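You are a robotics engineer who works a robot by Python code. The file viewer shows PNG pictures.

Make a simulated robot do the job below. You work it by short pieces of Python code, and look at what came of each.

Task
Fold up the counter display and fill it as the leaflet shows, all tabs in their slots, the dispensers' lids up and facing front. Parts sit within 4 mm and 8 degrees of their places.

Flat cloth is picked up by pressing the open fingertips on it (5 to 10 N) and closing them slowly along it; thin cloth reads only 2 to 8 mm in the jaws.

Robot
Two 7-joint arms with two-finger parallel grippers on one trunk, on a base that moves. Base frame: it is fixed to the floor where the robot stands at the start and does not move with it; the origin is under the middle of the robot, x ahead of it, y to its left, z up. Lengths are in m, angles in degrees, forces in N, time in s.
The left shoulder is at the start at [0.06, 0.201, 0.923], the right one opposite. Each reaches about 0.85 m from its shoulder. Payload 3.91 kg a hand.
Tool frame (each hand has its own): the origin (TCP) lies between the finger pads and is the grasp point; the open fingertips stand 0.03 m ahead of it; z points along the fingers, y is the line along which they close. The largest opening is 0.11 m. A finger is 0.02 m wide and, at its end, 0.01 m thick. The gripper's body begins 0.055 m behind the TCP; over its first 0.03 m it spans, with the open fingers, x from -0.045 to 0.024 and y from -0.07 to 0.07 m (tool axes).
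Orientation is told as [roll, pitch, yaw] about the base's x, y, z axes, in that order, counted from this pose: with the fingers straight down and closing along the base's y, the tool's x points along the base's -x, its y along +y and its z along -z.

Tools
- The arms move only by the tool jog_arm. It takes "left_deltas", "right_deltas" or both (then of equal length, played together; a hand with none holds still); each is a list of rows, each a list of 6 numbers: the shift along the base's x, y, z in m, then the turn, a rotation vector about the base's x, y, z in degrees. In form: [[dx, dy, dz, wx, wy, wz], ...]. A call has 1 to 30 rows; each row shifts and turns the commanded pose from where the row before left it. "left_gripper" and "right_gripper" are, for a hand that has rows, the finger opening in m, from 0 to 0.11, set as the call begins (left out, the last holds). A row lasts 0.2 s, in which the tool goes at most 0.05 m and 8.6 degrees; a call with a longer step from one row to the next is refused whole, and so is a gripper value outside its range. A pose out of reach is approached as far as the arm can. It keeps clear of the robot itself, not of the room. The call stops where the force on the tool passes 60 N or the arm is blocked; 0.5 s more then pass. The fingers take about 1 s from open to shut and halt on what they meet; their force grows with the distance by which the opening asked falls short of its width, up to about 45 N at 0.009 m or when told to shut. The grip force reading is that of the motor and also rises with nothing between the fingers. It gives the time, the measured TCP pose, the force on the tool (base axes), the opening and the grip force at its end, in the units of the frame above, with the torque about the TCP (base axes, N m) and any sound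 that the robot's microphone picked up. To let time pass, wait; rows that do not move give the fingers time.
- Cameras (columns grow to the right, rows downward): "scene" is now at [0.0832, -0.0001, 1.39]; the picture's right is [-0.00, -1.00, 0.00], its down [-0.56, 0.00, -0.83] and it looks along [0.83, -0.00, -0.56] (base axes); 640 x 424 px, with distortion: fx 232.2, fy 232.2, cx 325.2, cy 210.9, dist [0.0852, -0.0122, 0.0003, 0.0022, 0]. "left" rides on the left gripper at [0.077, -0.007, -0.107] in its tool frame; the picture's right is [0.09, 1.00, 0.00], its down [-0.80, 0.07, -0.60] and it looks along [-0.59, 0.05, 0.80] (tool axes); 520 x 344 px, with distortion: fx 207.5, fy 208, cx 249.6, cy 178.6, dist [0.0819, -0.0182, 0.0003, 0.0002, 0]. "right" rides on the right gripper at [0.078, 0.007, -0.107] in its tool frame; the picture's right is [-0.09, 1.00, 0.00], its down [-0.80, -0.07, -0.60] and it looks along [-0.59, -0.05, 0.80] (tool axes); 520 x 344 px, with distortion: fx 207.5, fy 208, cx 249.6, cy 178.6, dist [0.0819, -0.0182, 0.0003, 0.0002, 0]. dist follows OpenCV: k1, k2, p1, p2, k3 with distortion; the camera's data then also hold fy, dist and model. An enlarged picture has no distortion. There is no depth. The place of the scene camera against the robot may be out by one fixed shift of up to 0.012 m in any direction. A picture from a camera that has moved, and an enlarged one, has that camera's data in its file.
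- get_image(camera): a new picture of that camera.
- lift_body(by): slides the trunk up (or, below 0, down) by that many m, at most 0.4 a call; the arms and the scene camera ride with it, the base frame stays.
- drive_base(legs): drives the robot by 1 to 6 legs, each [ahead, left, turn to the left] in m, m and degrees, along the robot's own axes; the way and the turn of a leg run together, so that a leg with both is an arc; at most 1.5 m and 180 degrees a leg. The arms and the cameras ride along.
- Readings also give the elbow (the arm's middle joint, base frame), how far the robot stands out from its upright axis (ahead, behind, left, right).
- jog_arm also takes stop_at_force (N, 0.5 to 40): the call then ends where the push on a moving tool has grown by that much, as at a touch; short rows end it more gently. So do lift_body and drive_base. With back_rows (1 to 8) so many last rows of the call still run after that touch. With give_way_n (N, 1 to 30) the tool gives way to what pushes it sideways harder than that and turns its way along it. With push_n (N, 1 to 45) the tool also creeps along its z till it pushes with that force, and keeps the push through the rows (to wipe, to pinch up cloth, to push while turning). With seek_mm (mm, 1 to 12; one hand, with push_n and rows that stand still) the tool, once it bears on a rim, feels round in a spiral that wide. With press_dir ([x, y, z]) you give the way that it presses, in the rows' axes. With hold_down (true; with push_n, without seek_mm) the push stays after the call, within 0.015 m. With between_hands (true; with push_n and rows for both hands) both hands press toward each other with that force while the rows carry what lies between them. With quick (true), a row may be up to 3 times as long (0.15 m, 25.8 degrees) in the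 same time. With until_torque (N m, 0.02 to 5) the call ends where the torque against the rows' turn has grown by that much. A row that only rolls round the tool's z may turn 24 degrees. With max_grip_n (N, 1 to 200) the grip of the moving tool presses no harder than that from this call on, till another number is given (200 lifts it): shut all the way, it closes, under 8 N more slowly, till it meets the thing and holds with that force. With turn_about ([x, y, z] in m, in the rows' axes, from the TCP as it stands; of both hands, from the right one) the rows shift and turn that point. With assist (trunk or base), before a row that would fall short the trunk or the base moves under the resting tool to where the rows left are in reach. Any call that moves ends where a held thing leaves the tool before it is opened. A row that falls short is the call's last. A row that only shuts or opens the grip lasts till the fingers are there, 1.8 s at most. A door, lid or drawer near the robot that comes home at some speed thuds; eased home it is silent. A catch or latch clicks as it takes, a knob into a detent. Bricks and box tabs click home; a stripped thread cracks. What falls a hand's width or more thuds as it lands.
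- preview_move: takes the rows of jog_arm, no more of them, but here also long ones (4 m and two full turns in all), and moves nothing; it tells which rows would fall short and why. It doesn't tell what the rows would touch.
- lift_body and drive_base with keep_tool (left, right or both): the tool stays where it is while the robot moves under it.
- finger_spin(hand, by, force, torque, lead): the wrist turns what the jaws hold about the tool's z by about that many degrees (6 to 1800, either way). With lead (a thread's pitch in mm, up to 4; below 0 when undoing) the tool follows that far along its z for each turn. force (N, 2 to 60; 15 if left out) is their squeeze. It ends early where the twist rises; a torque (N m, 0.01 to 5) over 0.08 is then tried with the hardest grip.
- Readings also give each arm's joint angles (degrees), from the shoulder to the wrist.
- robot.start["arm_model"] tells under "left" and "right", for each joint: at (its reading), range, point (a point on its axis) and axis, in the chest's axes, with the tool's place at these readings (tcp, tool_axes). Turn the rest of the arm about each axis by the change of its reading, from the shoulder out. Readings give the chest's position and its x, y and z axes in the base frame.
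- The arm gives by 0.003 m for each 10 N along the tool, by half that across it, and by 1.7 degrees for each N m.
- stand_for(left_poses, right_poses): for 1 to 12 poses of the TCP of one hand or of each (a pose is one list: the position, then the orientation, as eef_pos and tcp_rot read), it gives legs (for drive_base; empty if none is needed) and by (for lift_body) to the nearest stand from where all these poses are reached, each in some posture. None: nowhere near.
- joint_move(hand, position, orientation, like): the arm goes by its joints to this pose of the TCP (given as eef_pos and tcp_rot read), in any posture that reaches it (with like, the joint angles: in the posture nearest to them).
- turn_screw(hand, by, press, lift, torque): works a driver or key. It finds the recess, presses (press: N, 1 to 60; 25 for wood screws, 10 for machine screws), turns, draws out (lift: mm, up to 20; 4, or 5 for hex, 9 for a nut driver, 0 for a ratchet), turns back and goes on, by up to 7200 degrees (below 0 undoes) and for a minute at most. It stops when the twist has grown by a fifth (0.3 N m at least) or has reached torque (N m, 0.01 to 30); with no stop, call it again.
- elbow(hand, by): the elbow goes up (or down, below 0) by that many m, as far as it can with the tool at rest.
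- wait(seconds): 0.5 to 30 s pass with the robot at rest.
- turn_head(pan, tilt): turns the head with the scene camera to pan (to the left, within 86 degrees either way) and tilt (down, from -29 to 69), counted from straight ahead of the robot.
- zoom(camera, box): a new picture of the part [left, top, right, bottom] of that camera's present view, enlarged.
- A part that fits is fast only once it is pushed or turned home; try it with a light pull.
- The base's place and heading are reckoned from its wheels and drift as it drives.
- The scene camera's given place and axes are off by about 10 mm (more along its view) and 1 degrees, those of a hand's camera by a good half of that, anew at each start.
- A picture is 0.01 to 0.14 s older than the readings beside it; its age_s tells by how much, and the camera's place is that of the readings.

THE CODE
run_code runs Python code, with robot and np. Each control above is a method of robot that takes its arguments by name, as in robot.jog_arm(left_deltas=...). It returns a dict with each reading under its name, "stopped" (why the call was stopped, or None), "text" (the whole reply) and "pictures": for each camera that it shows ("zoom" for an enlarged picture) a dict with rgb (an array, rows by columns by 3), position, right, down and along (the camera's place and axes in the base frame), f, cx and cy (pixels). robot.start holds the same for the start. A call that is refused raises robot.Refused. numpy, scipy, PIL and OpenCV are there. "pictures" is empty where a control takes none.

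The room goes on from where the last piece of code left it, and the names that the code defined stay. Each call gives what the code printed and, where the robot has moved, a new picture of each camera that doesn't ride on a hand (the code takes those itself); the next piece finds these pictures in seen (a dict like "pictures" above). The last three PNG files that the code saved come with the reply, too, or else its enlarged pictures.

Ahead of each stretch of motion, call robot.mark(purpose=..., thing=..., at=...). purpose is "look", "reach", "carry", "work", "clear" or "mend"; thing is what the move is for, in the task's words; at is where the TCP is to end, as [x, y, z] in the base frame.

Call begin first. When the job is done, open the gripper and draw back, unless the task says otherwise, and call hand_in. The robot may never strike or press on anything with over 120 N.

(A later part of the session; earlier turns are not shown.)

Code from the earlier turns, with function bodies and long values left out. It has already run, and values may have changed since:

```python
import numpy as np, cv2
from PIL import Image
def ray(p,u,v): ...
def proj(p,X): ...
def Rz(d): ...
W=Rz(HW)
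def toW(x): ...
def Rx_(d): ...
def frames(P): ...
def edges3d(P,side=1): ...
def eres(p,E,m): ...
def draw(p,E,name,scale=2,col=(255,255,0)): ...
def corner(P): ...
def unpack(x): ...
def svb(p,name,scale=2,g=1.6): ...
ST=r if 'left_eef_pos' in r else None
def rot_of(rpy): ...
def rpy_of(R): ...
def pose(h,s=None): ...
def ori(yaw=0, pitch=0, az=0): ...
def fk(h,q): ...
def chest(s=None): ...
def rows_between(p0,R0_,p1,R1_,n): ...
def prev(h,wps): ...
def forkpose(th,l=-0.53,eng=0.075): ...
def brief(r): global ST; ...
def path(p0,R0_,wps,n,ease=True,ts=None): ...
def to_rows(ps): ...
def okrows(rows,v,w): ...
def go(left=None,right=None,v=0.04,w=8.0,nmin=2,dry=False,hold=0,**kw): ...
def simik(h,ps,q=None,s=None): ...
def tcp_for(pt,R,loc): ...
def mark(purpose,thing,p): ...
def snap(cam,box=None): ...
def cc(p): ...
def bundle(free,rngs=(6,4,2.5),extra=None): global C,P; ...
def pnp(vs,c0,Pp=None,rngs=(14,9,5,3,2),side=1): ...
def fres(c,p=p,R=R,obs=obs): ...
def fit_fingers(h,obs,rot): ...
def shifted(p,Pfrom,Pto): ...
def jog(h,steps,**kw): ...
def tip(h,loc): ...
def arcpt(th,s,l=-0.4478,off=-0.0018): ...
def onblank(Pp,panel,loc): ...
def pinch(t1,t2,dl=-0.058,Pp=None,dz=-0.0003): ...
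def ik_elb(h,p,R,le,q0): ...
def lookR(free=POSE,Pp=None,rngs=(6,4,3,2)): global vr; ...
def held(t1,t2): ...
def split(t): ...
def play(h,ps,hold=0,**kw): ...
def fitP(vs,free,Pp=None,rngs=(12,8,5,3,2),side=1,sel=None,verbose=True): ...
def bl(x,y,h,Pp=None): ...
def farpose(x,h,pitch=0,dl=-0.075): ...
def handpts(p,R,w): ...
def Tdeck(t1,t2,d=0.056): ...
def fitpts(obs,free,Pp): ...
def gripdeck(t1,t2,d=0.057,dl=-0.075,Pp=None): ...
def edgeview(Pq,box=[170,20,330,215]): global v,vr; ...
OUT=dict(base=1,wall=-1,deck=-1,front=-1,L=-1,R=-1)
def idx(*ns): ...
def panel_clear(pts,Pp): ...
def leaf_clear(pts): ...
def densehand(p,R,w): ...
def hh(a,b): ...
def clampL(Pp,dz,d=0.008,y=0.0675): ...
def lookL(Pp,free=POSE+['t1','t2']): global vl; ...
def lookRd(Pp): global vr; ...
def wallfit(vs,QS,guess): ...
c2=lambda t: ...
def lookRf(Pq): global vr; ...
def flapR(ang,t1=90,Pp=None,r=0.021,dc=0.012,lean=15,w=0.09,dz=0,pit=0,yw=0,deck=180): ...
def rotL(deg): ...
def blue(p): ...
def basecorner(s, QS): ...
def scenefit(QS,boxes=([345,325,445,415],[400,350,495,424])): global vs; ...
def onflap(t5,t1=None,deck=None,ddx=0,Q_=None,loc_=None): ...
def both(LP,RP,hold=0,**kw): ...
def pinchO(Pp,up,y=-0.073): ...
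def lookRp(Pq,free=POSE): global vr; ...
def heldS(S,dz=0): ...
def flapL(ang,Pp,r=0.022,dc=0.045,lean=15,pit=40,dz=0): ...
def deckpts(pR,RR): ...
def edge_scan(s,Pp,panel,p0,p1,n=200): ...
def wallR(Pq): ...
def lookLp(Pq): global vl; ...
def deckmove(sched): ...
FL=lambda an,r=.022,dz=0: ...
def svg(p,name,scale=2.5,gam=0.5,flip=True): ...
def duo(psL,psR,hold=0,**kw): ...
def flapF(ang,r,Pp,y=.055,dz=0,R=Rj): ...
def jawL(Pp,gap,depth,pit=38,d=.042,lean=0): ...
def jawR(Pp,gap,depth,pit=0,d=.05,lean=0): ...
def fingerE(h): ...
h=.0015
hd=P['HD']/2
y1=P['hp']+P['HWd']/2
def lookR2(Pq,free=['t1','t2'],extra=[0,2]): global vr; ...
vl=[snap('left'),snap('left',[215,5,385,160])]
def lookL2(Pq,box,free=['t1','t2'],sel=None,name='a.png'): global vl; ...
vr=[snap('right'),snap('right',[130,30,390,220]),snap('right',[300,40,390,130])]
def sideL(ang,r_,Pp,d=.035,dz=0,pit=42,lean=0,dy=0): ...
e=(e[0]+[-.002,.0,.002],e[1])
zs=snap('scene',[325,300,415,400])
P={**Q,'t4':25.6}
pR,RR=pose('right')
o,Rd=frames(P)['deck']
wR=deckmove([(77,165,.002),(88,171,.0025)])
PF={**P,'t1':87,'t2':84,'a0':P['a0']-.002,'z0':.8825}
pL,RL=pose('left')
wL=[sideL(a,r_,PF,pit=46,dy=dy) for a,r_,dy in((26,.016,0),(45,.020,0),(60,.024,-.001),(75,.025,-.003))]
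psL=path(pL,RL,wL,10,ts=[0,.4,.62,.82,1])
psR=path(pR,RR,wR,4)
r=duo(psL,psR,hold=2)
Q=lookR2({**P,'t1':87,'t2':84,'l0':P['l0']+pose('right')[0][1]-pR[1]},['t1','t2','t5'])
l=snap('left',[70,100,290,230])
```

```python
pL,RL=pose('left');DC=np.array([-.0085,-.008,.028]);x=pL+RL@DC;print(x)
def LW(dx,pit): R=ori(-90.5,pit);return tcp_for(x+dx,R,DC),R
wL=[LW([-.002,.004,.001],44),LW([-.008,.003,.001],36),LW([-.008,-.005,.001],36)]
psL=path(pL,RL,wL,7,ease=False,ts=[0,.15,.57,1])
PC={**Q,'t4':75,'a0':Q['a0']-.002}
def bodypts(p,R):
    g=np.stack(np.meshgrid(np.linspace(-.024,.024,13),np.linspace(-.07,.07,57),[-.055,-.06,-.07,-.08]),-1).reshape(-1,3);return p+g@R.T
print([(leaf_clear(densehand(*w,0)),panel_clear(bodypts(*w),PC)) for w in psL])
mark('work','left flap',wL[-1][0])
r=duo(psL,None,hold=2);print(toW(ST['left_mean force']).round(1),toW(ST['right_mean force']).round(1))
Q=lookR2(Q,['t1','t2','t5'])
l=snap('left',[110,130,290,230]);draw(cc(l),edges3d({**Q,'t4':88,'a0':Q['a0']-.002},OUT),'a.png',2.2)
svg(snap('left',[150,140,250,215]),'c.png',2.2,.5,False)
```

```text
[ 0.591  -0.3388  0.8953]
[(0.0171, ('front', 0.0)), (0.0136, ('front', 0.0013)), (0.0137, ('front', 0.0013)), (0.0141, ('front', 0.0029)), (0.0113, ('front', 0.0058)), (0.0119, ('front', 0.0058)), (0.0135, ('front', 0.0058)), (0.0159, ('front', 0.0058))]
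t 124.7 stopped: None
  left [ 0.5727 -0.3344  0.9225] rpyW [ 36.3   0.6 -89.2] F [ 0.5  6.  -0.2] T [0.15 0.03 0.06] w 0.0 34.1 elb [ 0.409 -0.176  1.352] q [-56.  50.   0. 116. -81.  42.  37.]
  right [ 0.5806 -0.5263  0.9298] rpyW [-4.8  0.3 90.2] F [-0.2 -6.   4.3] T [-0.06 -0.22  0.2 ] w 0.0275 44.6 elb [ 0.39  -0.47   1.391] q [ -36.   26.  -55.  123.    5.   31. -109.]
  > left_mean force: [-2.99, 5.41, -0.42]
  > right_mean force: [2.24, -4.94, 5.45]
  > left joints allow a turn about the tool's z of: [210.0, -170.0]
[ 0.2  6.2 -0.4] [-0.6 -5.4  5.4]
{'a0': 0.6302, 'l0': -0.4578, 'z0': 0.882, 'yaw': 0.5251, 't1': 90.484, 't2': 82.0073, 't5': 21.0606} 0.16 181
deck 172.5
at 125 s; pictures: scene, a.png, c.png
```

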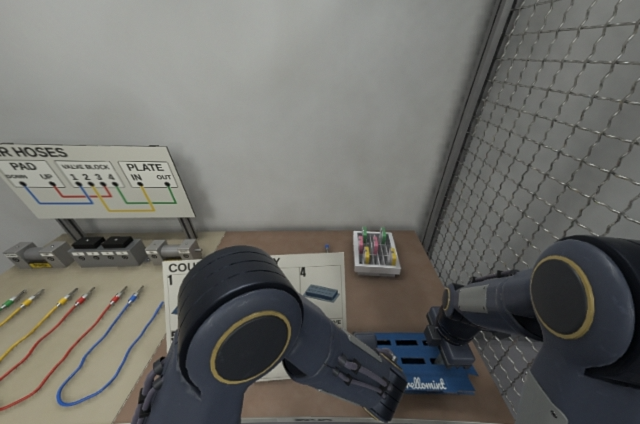

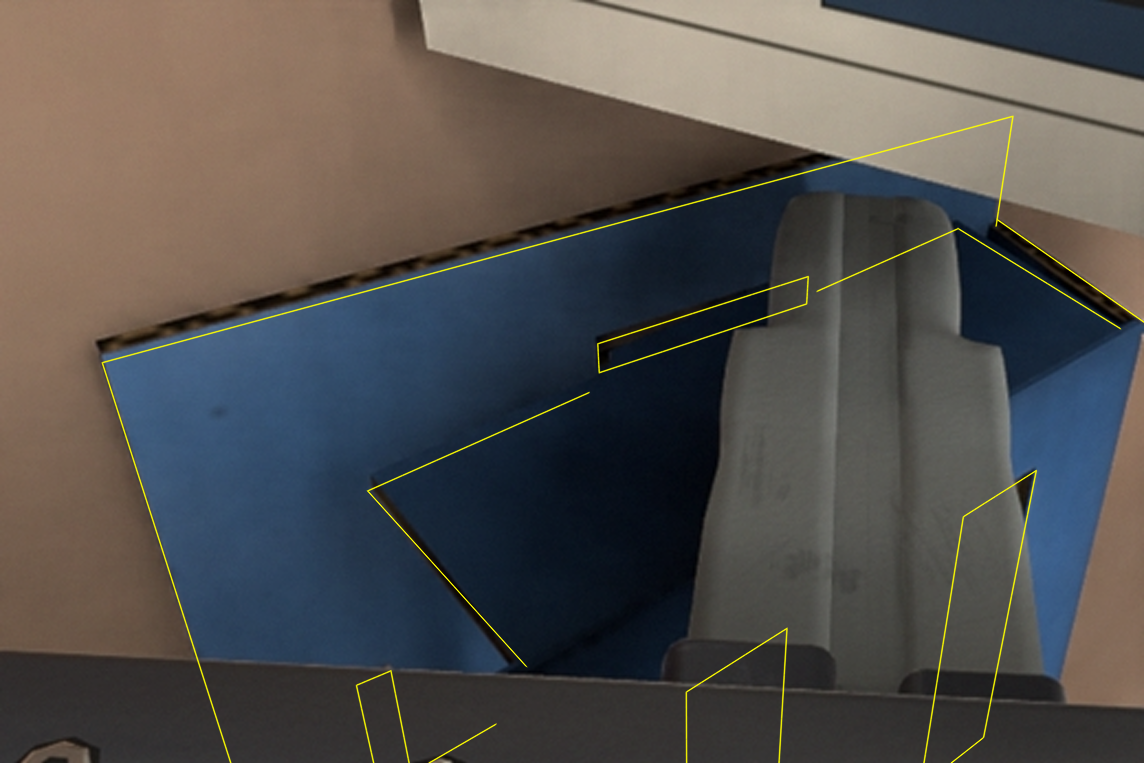

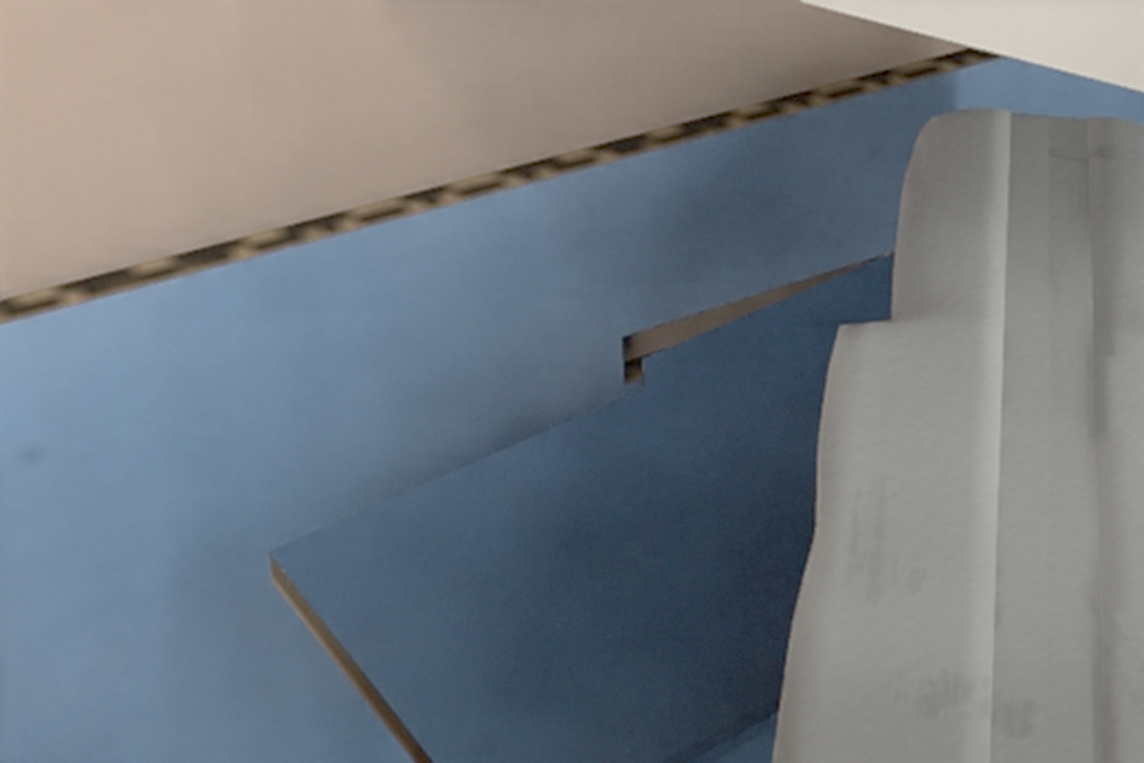

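```python
z=snap('left',[150,140,250,215]);z2=snap('left',[240,135,300,205]);svg(z2,'a.png',2.2,.5,False)
obs=[(l,2.2,'base',[-P['BD'],P['BW']/2,h],[103,353]),(l,2.2,'base',[-P['BD'],P['BW']/2,-h],[95,341]),
(z,2.2,'base',[-P['sa']-P['SL']/2,P['ss']+P['SW']/2,h],[622.5,337]),(z,2.2,'base',[-P['sa']-P['SL']/2,P['ss']-P['SW']/2,h],[624,385]),
(z,2.2,'L',[P['SD']/2,P['FH'],-h],[271,553]),(z,2.2,'L',[P['SD']/2,P['FH'],h],[272,580]),(l,2.2,'L',[-P['SD']/2,P['FH'],-h],[958,220]),(l,2.2,'deck',[P['h1']-hd,y1,-h],[1037,468])]
QL=fitpts(obs,['a0','l0','z0','t1','t4'],{**Q,'t4':86})
draw(cc(z),edges3d(QL,OUT),'b.png',2.2)
for s_ in(-.012,.012): print(Rz(-QL['yaw'])@(onblank(QL,'L',[s_,.0332,-h])[0]-[QL['a0'],QL['l0'],QL['z0']]),P['ss']+P['SW']/2)
```

```text
{'a0': np.float64(0.6287), 'l0': np.float64(-0.4578), 'z0': np.float64(0.8809), 't1': np.float64(90.0229), 't4': np.float64(84.369)} [ 1.3  2.2  2.  -1.2  0.3  1.7  1.2 -1.1 -3.  -0.2  0.1  3.9  0.5 -6.5
 -1.6 -3.7]
[-0.0423  0.1146  0.003 ] 0.1116670999356268
[-0.0661  0.1146  0.0063] 0.1116670999356268
at 125 s; pictures: a.png, b.png
```

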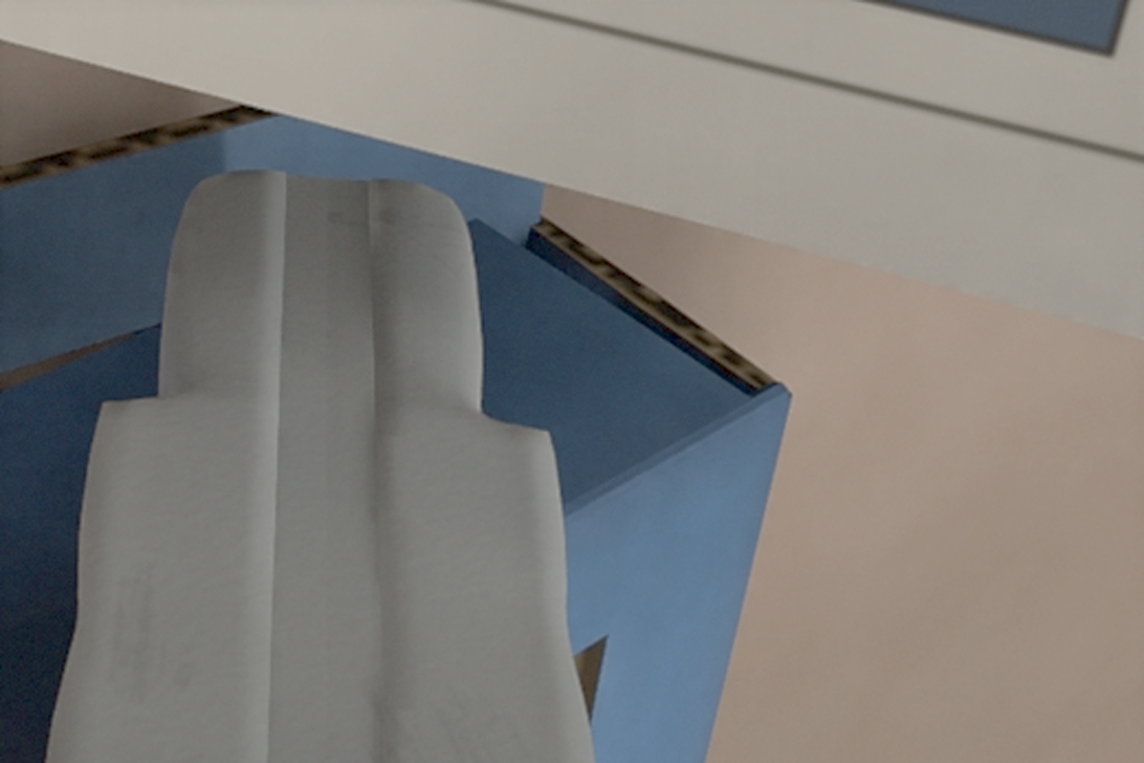

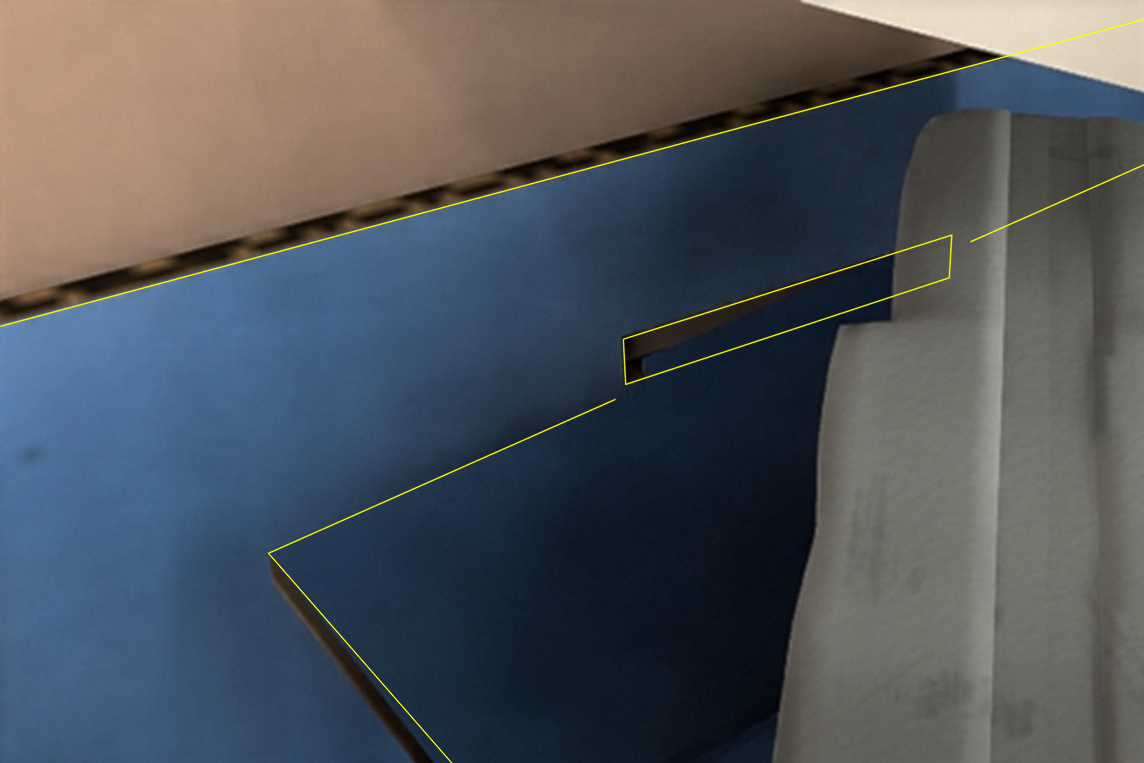

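```python
P={**Q,'t4':84.4}
pR,RR=pose('right');o,Rd=frames(P)['deck'];G=(Rd.T@(pR-o),Rd.T@RR)
pL,RL=pose('left');x=pL+RL@DC;xl=Rd.T@(x-o)
sched=[(P['t1'],P['t1']+P['t2'],0),(90,172.6,0),(89,173,0),(88,174.3,0),(87.7,175.8,0),(88,177.3,0),(88.7,178.8,0),(89.5,180.3,0)]
dys=[-.0015,-.003,-.0035,-.0035,-.0035,-.0035,-.0035,-.0035]
psR=[(pR,RR)]+deckmove(sched);psL=[(pL,RL)]
for (t,dk,e_),dy in zip(sched,dys):
    o2,R2=frames({**P,'t1':t,'t2':dk-t})['deck'];psL.append((tcp_for(o2+R2@xl+[0,dy,0],RL,DC),RL))
print(psL[-1][0],psR[-1][0],rpy_of(psR[-1][1]),densehand(*psL[-1],0)[:,2].min())
mark('work','left tab',psL[-1][0])
r=duo(psL,psR,hold=2);print(toW(ST['left_mean force']).round(1),toW(ST['right_mean force']).round(1))
Q=lookR2({**Q,'t1':89.5,'t2':90},['t1','t2','t5'])
l=snap('left',[110,130,290,230]);draw(cc(l),edges3d({**Q,'t4':90,'a0':Q['a0']-.002},OUT),'a.png',2.2)
svg(snap('left',[150,135,250,210]),'c.png',2.2,.5,False)
```

```text
[ 0.576  -0.3379  0.9164] [ 0.5792 -0.5263  0.9228] [-12.6086   0.253   90.1623] 0.8862063644965218
t 126.8 stopped: None
  left [ 0.576  -0.3383  0.9172] rpyW [ 36.3   0.5 -89.3] F [ 0.  11.1  7.1] T [ 0.01  0.02 -0.05] w 0.0 34.1 elb [ 0.415 -0.177  1.346] q [-56.  51.   0. 116. -82.  41.  37.]
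  right [ 0.5797 -0.5285  0.925 ] rpyW [-11.7   0.3  89.9] F [ 1.8 -9.5 13. ] T [-0.12  0.32  0.04] w 0.0273 44.9 elb [ 0.375 -0.482  1.392] q [ -34.   23.  -53.  128.    6.   21. -111.]
  > left_mean force: [-5.82, 9.77, 5.87]
  > right_mean force: [7.29, -6.64, 12.61]
  > left joints allow a turn about the tool's z of: [210.0, -170.0]
  > right joints allow a turn about the tool's z of: [190.0, -110.0]
[ 0.  11.4  5.9] [ 2.8 -9.4 12.6]
{'a0': 0.6295, 'l0': -0.4583, 'z0': 0.8823, 'yaw': 0.361, 't1': 86.6119, 't2': 89.6707, 't5': 20.6931} 0.15 199
deck 176.3
at 127 s; pictures: scene, a.png, c.png
```

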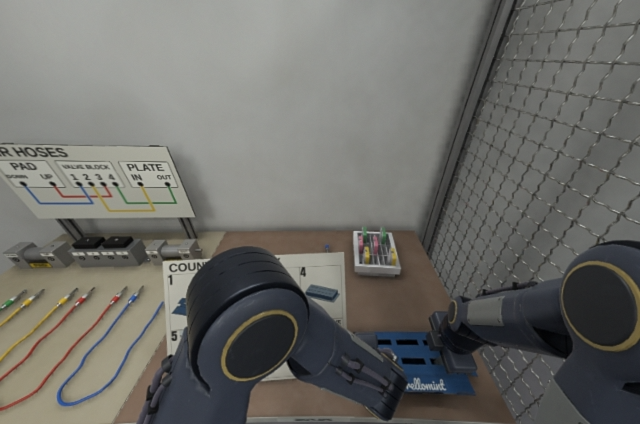

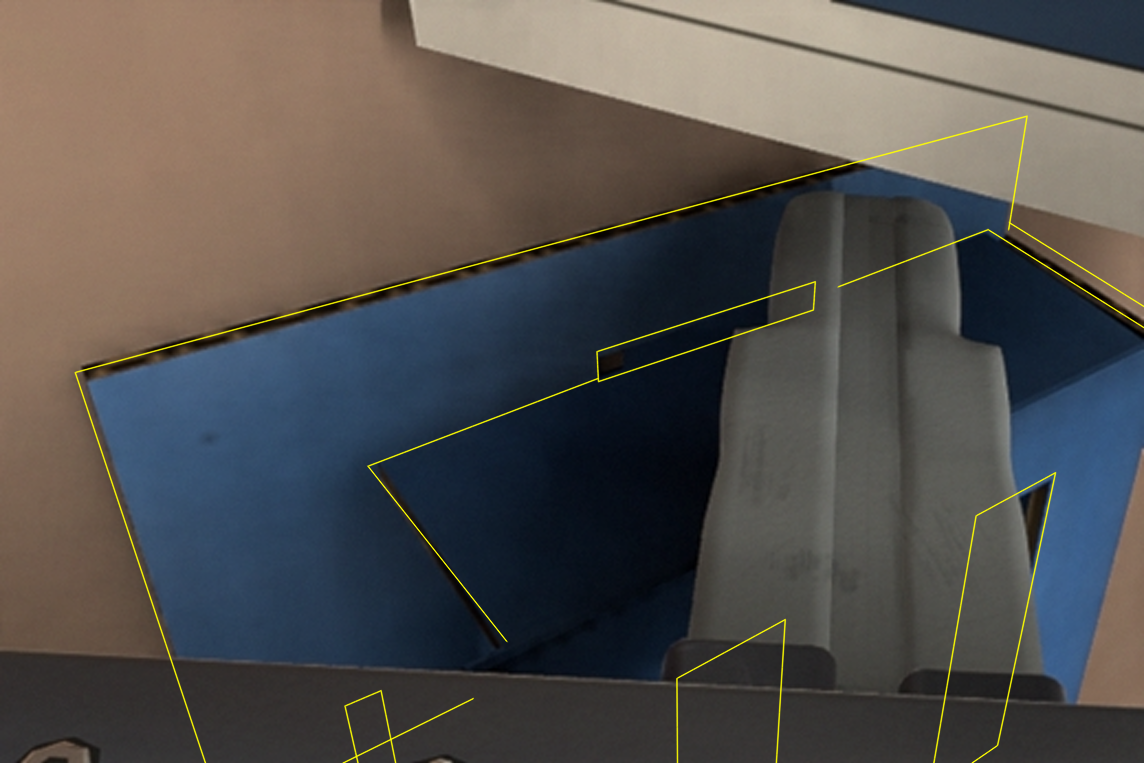

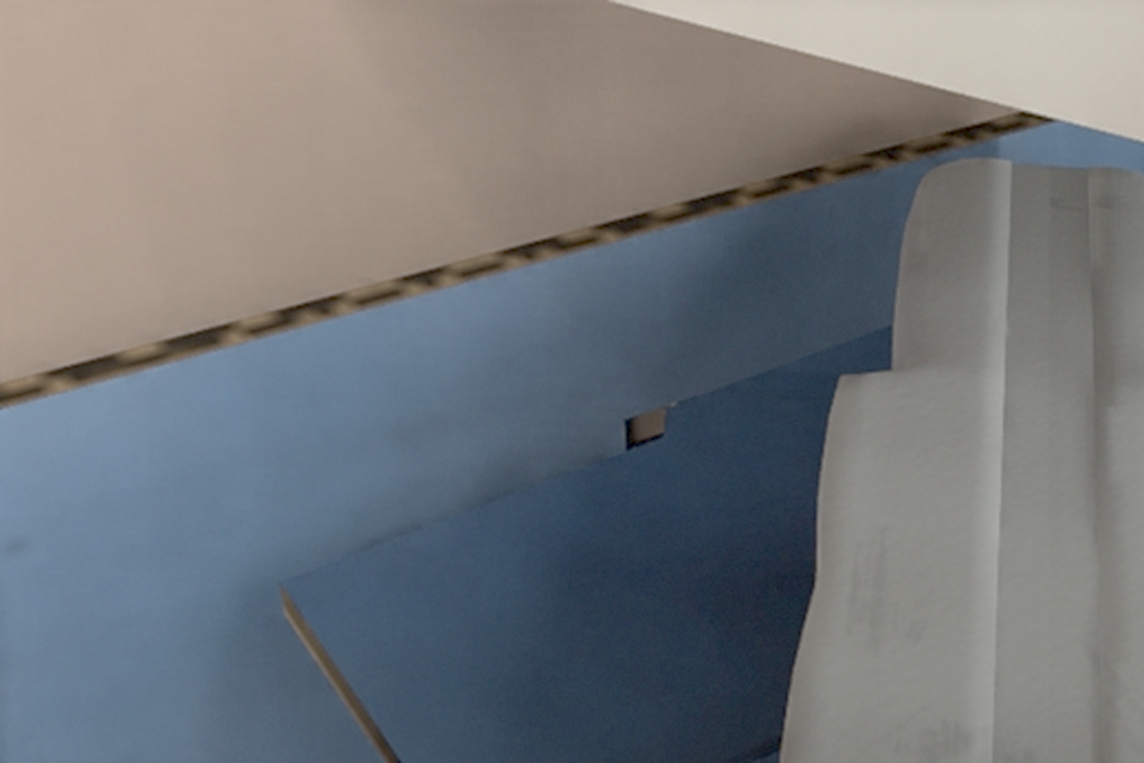

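```python
z=snap('left',[150,135,250,210]);z2=snap('left',[195,155,235,182]);svg(z2,'a.png',2.2,.45,False)
obs=[(l,2.2,'base',[-P['BD'],P['BW']/2,h],[88,380]),(l,2.2,'base',[-P['BD'],P['BW']/2,-h],[80,367]),
(z,2.2,'base',[-P['sa']-P['SL']/2,P['ss']+P['SW']/2,h],[625,418]),
(z,2.2,'L',[P['SD']/2,P['FH'],-h],[281,586]),(z,2.2,'L',[P['SD']/2,P['FH'],h],[283,612]),(l,2.2,'L',[-P['SD']/2,P['FH'],-h],[988,233]),(l,2.2,'deck',[P['h1']-hd,y1,-h],[1054,479])]
QL=fitpts(obs,['a0','l0','z0','t1','t4'],{**Q,'t4':87})
draw(cc(z),edges3d(QL,OUT),'b.png',2.2)
for s_ in(-.014,.014): print(Rz(-QL['yaw'])@(onblank(QL,'L',[s_,.0332,-h])[0]-[QL['a0'],QL['l0'],QL['z0']]),P['ss']+P['SW']/2)
zr=snap('right',[195,25,275,70]);svg(zr,'c.png',2.2,.6,False)
def onpanel(p,sc,uv,Pp,panel,hh_):
    o,d=ray(cc(p),(uv[0]+.5)/sc-.5,(uv[1]+.5)/sc-.5);o0,R=frames(Pp)[panel];o=R.T@(toW(o)-o0);d=R.T@toW(d);return o+d*(hh_-o[2])/d[2]
```

```text
{'a0': np.float64(0.6285), 'l0': np.float64(-0.4606), 'z0': np.float64(0.8809), 't1': np.float64(86.1569), 't4': np.float64(86.5202)} [ 1.6  0.6  2.2 -2.8  2.4  2.4 -3.4 -1.  -0.6  4.9 -0.5 -6.7 -0.9 -2.3]
[-0.0363  0.1134 -0.0001] 0.1116670999356268
[-0.0642  0.1134  0.0019] 0.1116670999356268
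at 127 s; pictures: a.png, b.png, c.png
```

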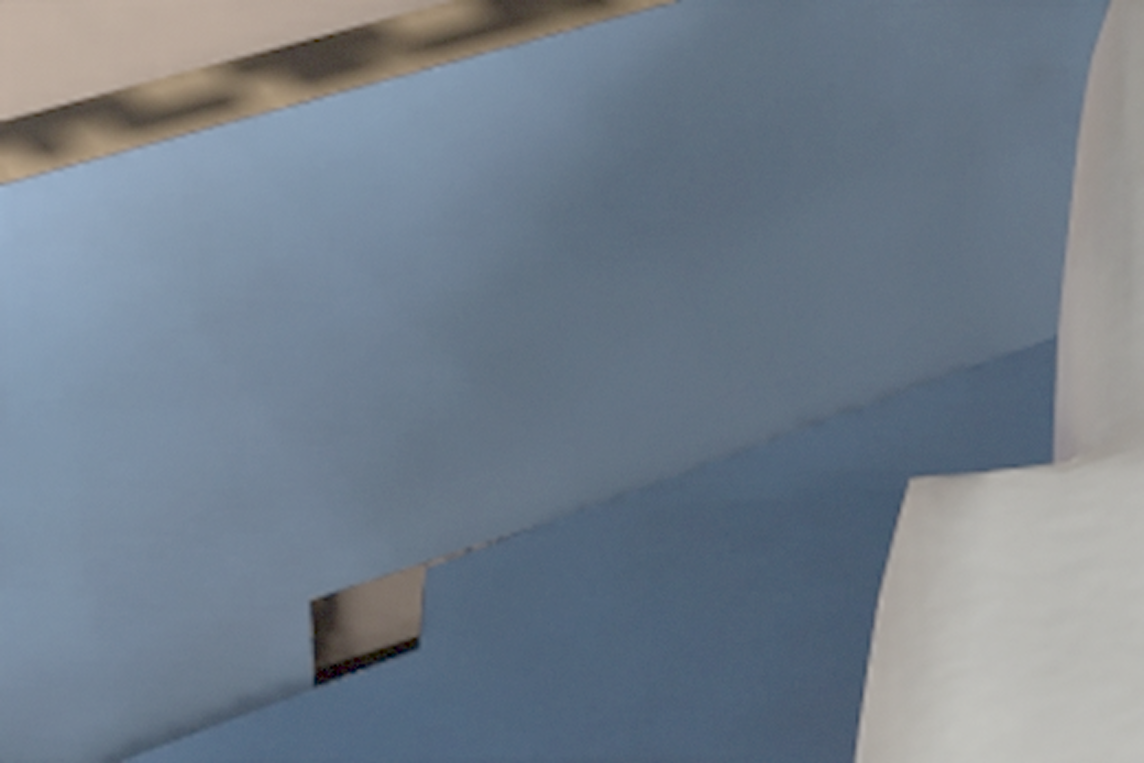

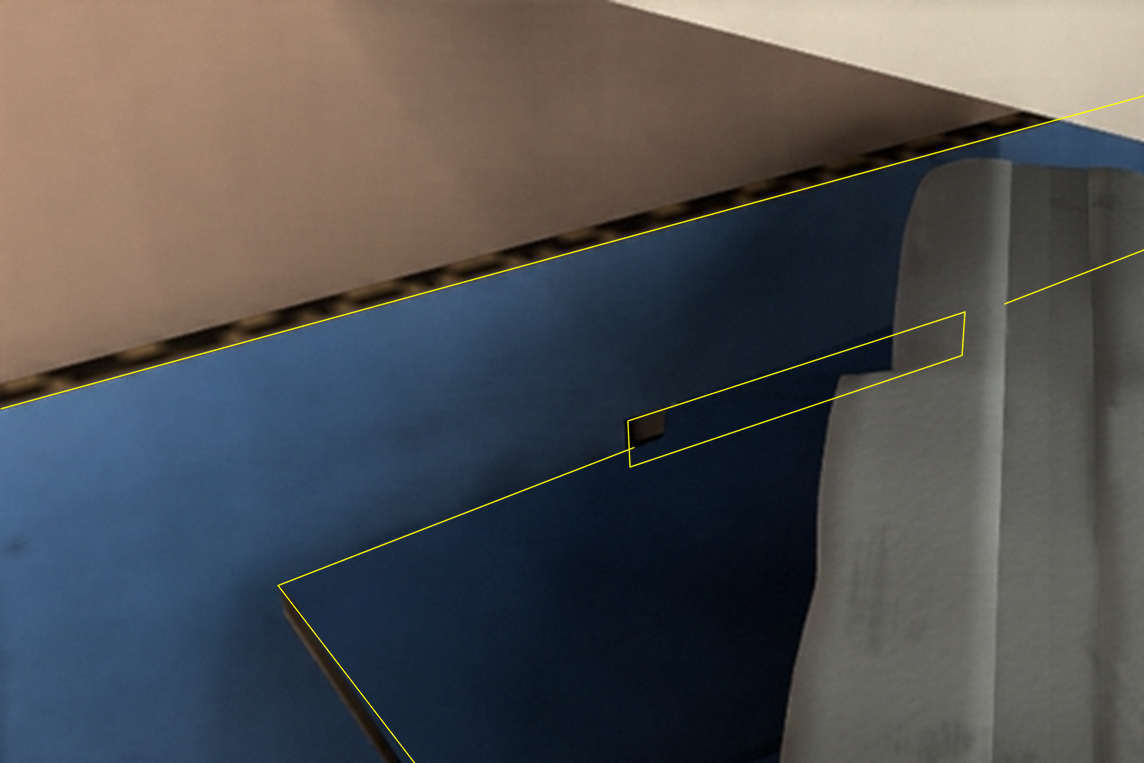

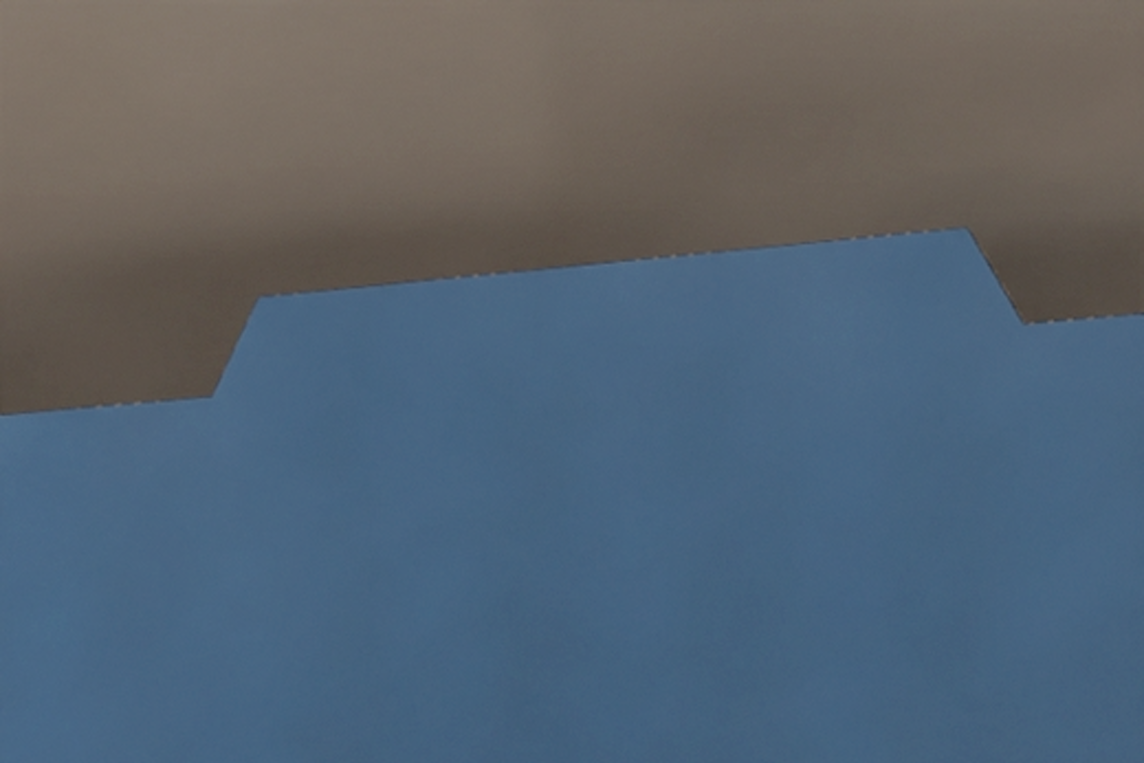

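```python
P={**Q,'t4':86.5}
pR,RR=pose('right');o,Rd=frames(P)['deck'];G=(Rd.T@(pR-o),Rd.T@RR)
pL,RL=pose('left');piv=np.array([pL[0],pL[1]-.01,.915])
def rotab(p,R,piv,Rr,sh=(0,0,0)): return piv+Rr@(p-piv)+np.array(sh),Rr@R
t0,d0=P['t1'],P['t1']+P['t2']
sc_=[(0,-1.5,0,.001),(0,-2.5,1,.002),(0,-2.5,2.5,.002),(0,-2.5,4,.002),(0,-2.5,5.3,.002),(0,-1.7,5.3,.0013),(0,-.8,5.3,.0006),(0,0,5.3,0)]
psR=[(pR,RR)]+deckmove([(t0+a,d0+b,0) for a,b,_,_ in sc_])
psL=[(pL,RL)]+[rotab(pL,RL,piv,Rx_(-c),(0,0,dz)) for _,_,c,dz in sc_]
print([(leaf_clear(densehand(*w,0)),densehand(*w,0)[:,2].min().round(4)) for w in psL])
mark('work','left tab',psL[-1][0])
r=duo(psL,psR,hold=2);print(toW(ST['left_mean force']).round(1),toW(ST['right_mean force']).round(1))
Q=lookR2(Q,['t1','t2','t5'])
l=snap('left',[110,130,290,230]);draw(cc(l),edges3d({**Q,'t4':90,'a0':Q['a0']-.002},OUT),'a.png',2.2)
svg(snap('left',[150,135,250,210]),'c.png',2.2,.5,False)
```

```text
[(0.0157, np.float64(0.887)), (0.0159, np.float64(0.888)), (0.0146, np.float64(0.8888)), (0.0123, np.float64(0.8883)), (0.0102, np.float64(0.8878)), (0.0084, np.float64(0.8874)), (0.0081, np.float64(0.8867)), (0.0079, np.float64(0.886)), (0.0078, np.float64(0.8854))]
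t 128.9 stopped: None
  left [ 0.577  -0.3386  0.9154] rpyW [ 36.1  -4.3 -88.9] F [-0.7 12.9 -0.2] T [ 0.1  -0.11 -0.08] w 0.0 33.9 elb [ 0.413 -0.175  1.35 ] q [-56.  50.  -1. 118. -89.  37.  46.]
  right [ 0.5809 -0.528   0.9249] rpyW [-12.7   0.3  89.7] F [  2. -13.   7.] T [-0.19 -0.34  0.07] w 0.0273 44.5 elb [ 0.375 -0.489  1.39 ] q [ -34.   23.  -53.  128.    6.   19. -111.]
  > left_mean force: [-6.78, 9.9, 0.06]
  > right_mean force: [7.52, -10.16, 8.18]
  > left joints allow a turn about the tool's z of: [210.0, -170.0]
  > right joints allow a turn about the tool's z of: [200.0, -110.0]
[-0.7 12.   0.1] [  1.2 -12.6   8.2]
{'a0': 0.6305, 'l0': -0.4596, 'z0': 0.8828, 'yaw': 0.0054, 't1': 85.6807, 't2': 91.6848, 't5': 20.7306} 0.14 199
deck 177.4
at 129 s; pictures: scene, a.png, c.png
```

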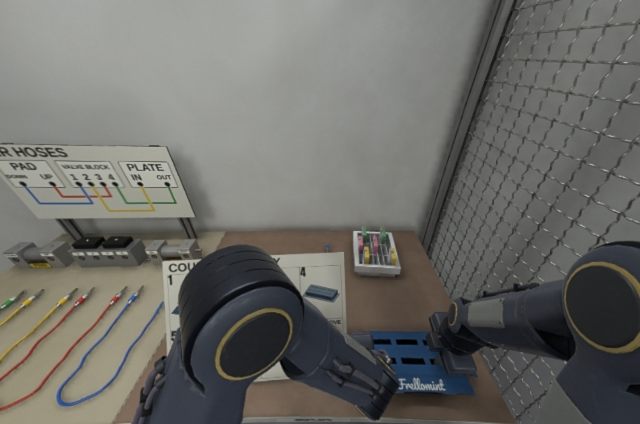

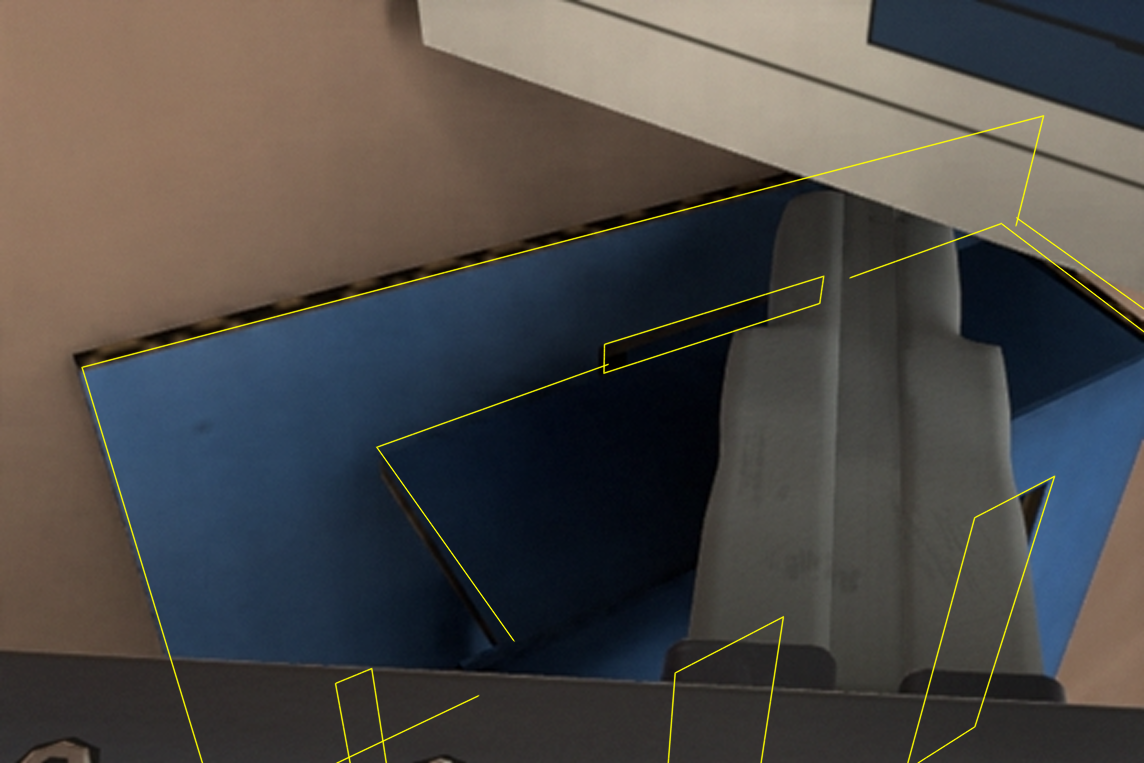

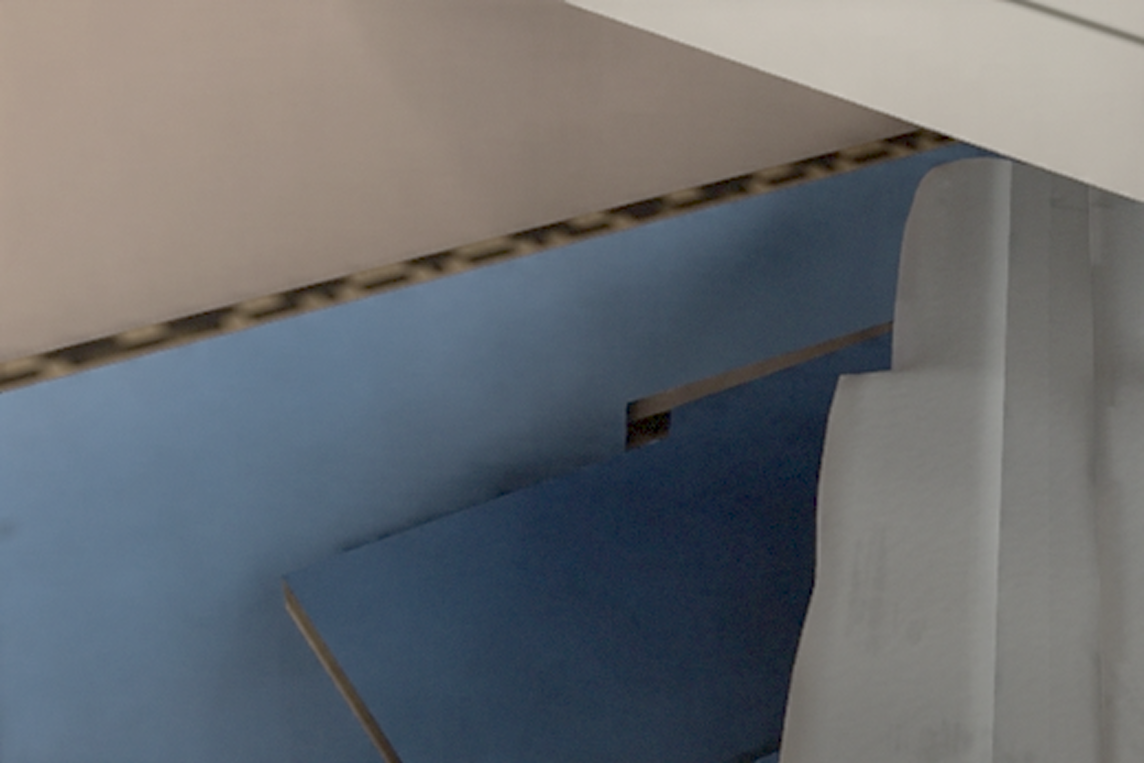

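```python
sc=snap('scene');lf=snap('left');old=vl[0]
def planeview(p,lv,a0,a1,z0,z1,res=.002):
    A,Z=np.meshgrid(np.arange(a0,a1,res),np.arange(z1,z0,-res))
    X=np.stack([A.ravel(),np.full(A.size,lv),Z.ravel()],1)@W.T;uv=proj(cc(p),X).astype(np.float32)
    return cv2.remap(p['rgb'],uv[:,0].reshape(A.shape),uv[:,1].reshape(A.shape),cv2.INTER_CUBIC)
ims=[planeview(p,-.69,.2,1.25,.4,1.3) for p in(sc,old,lf)]
Image.fromarray(np.hstack(ims)).save('a.png')
```

```text
at 129 s; pictures: a.png
```

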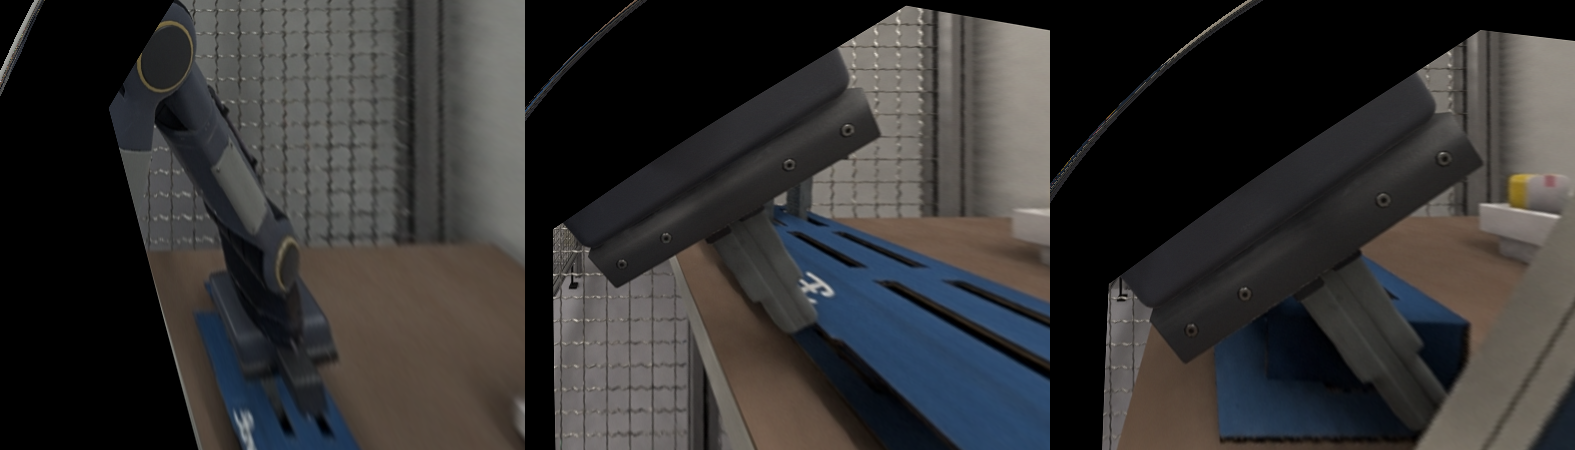

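```python
def hp_(im):
    g=im.astype(np.float32).mean(2);return cv2.GaussianBlur(np.abs(g-cv2.medianBlur(im.mean(2).astype(np.uint8),15)),(0,0),1.5)
res=[]
for lv in np.arange(-.76,-.64,.004):
    A_,B_=[hp_(planeview(p,lv,.78,.98,.88,1.03)) for p in(sc,old)];A_-=A_.mean();B_-=B_.mean()
    res.append((round(lv,3),round(float((A_*B_).sum()/np.sqrt((A_**2).sum()*(B_**2).sum())),2)))
print([(float(a),b) for a,b in res])
best=max(res,key=lambda x:x[1])[0]
Image.fromarray(np.vstack([np.hstack([planeview(p,lv,.75,1.15,.86,1.25,.001) for p in(sc,old)]) for lv in(best,-.69)])).save('a.png')
```

```text
[(-0.76, -0.01), (-0.756, 0.04), (-0.752, 0.01), (-0.748, -0.02), (-0.744, -0.03), (-0.74, -0.03), (-0.736, -0.01), (-0.732, 0.03), (-0.728, 0.05), (-0.724, 0.07), (-0.72, 0.13), (-0.716, 0.25), (-0.712, 0.35), (-0.708, 0.3), (-0.704, 0.27), (-0.7, 0.29), (-0.696, 0.36), (-0.692, 0.4), (-0.688, 0.37), (-0.684, 0.4), (-0.68, 0.5), (-0.676, 0.53), (-0.672, 0.42), (-0.668, 0.27), (-0.664, 0.16), (-0.66, 0.06), (-0.656, 0.08), (-0.652, 0.12), (-0.648, 0.17), (-0.644, 0.15)]
at 129 s; pictures: a.png
```

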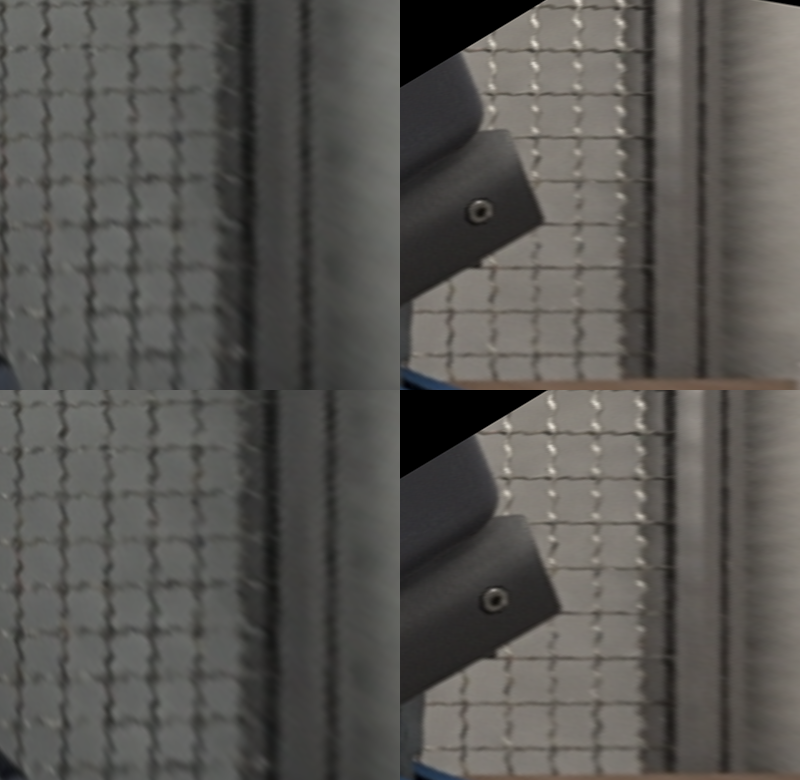

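```python
s0=dict(robot.start['pictures']['scene']);s0['cam']='s0'
print(toW(cc(s0)['position']),toW(cc(sc)['position']),toW(cc(old)['position']))
def sweep(pa,pb,box):
    res=[]
    for lv in np.arange(-.76,-.63,.004):
        A_,B_=[hp_(planeview(p,lv,*box)) for p in(pa,pb)];A_-=A_.mean();B_-=B_.mean()
        res.append((float(round(lv,3)),round(float((A_*B_).sum()/np.sqrt((A_**2).sum()*(B_**2).sum())),2)))
    print(res)
sweep(s0,sc,(.68,.97,1.05,1.55));sweep(s0,old,(.78,.97,.88,1.03))
def period(p,lv,box,ax):
    g=hp_(planeview(p,lv,*box)).mean(ax);g-=g.mean();x=np.arange(len(g))*.002;Ts=np.arange(.038,.055,.00005)
    return Ts[np.argmax([abs((g*np.hanning(len(g))*np.exp(2j*np.pi*x/T)).sum()) for T in Ts])].round(5)
for lv in(-.677,-.712):
    print(lv,[period(p,lv,b,ax) for p,b in((s0,(.3,.95,.95,1.45)),(sc,(.66,.97,1.02,1.55)),(old,(.27,.47,.42,.72))) for ax in(0,1)])
Image.fromarray(np.hstack([planeview(p,-.69,.2,1.2,.8,1.7) for p in(s0,sc)])).save('a.png')
```

```text
[ 0.0671 -0.0335  1.401 ] [ 0.2804 -0.2527  1.5441] [ 0.4215 -0.2916  0.9955]
[(-0.76, 0.05), (-0.756, 0.06), (-0.752, 0.07), (-0.748, 0.05), (-0.744, 0.04), (-0.74, 0.05), (-0.736, 0.04), (-0.732, 0.03), (-0.728, 0.04), (-0.724, 0.05), (-0.72, 0.07), (-0.716, 0.09), (-0.712, 0.12), (-0.708, 0.16), (-0.704, 0.23), (-0.7, 0.3), (-0.696, 0.37), (-0.692, 0.43), (-0.688, 0.47), (-0.684, 0.48), (-0.68, 0.45), (-0.676, 0.41), (-0.672, 0.37), (-0.668, 0.34), (-0.664, 0.32), (-0.66, 0.31), (-0.656, 0.33), (-0.652, 0.42), (-0.648, 0.41), (-0.644, 0.43), (-0.64, 0.42), (-0.636, 0.41), (-0.632, 0.4)]
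[(-0.76, 0.13), (-0.756, 0.17), (-0.752, 0.22), (-0.748, 0.26), (-0.744, 0.31), (-0.74, 0.35), (-0.736, 0.36), (-0.732, 0.35), (-0.728, 0.33), (-0.724, 0.27), (-0.72, 0.21), (-0.716, 0.17), (-0.712, 0.17), (-0.708, 0.18), (-0.704, 0.14), (-0.7, 0.08), (-0.696, 0.07), (-0.692, 0.06), (-0.688, 0.04), (-0.684, 0.02), (-0.68, 0.03), (-0.676, 0.05), (-0.672, 0.06), (-0.668, 0.14), (-0.664, 0.21), (-0.66, 0.24), (-0.656, 0.26), (-0.652, 0.29), (-0.648, 0.28), (-0.644, 0.23), (-0.64, 0.22), (-0.636, 0.22), (-0.632, 0.23)]
-0.677 [np.float64(0.04475), np.float64(0.04555), np.float64(0.04375), np.float64(0.0443), np.float64(0.04505), np.float64(0.04415)]
-0.712 [np.float64(0.04745), np.float64(0.04815), np.float64(0.0475), np.float64(0.04805), np.float64(0.0493), np.float64(0.0483)]
at 129 s; pictures: a.png
```

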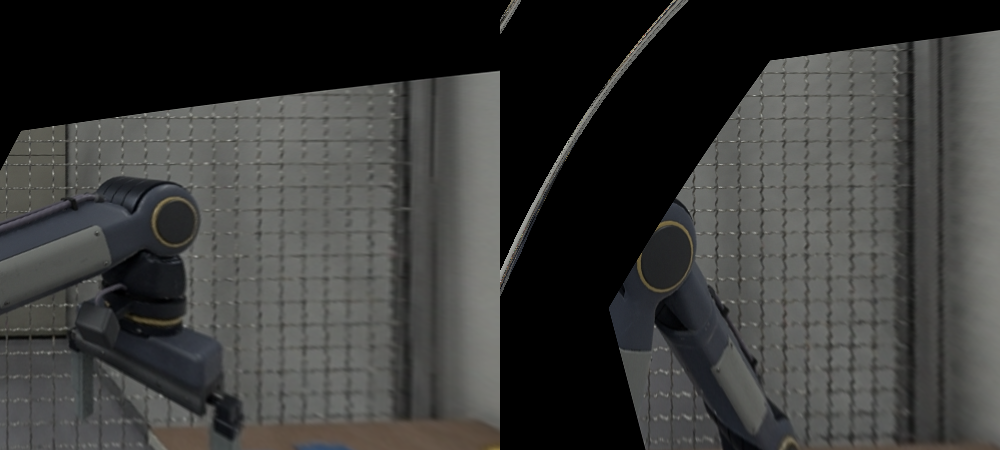

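```python
P={**Q,'t4':91}
pR,RR=pose('right');o,Rd=frames(P)['deck'];G=(Rd.T@(pR-o),Rd.T@RR)
pL,RL=pose('left')
s1=deckmove([(89,179.5,-.0005)])[0];s2=(s1[0]+[0,.009,.001],s1[1])
psR=path(pR,RR,[s1],3)+path(*s1,[s2],4)[1:]
l1=(pL+[-.001,0,-.001],RL);l2=(pL+[-.010,.017,.0005],RL)
psL=path(pL,RL,[l1],3)+path(*l1,[(pL+[-.002,.008,0],RL),l2],4,ease=False,ts=[0,.3,1])[1:]
print([leaf_clear(densehand(*w,0)) for w in psL],s1[0]-pR,rpy_of(s1[1]))
mark('work','left tab',s2[0])
r=duo(psL,psR,hold=2);print(toW(ST['left_mean force']).round(1),toW(ST['right_mean force']).round(1))
Q=lookR2({**Q,'t1':89,'t2':90.5,'l0':Q['l0']+pose('right')[0][1]-pR[1]},['t1','t2','t5'])
l=snap('left',[110,130,290,230]);draw(cc(l),edges3d({**Q,'t4':90,'a0':Q['a0']-.002},OUT),'a.png',2.2)
svg(snap('left',[160,140,260,215]),'c.png',2.2,.5,False)
```

```text
[0.0082, 0.0082, 0.0083, 0.0083, 0.0047, 0.0061, 0.0085, 0.008] [-0.0022 -0.     -0.0014] [-14.8345   0.2884  89.689 ]
t 130.8 stopped: None
  left [ 0.5653 -0.3258  0.92  ] rpyW [ 36.2  -4.9 -89.2] F [-0.3  0.7  0.3] T [-0.02 -0.03  0.02] w 0.0 33.9 elb [ 0.41  -0.165  1.354] q [-56.  48.  -1. 122. -91.  37.  49.]
  right [ 0.5771 -0.5172  0.9208] rpyW [-14.9   0.3  89.7] F [-0.9 -2.4  6.1] T [-0.02 -0.28 -0.02] w 0.0273 45.3 elb [ 0.372 -0.487  1.394] q [ -36.   23.  -53.  131.    6.   15. -109.]
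  > left_mean force: [-0.33, 0.83, -0.15]
  > right_mean force: [0.09, -1.8, 5.71]
  > left joints allow a turn about the tool's z of: [220.0, -120.0]
  > right joints allow a turn about the tool's z of: [220.0, -110.0]
  > heard: click
[ 0.1  0.9 -0.1] [-0.8 -1.6  5.7]
{'a0': 0.6301, 'l0': -0.4483, 'z0': 0.8831, 'yaw': -0.1091, 't1': 88.7258, 't2': 91.0259, 't5': 20.7664} 0.14 201
deck 179.8
at 131 s; pictures: scene, a.png, c.png
```

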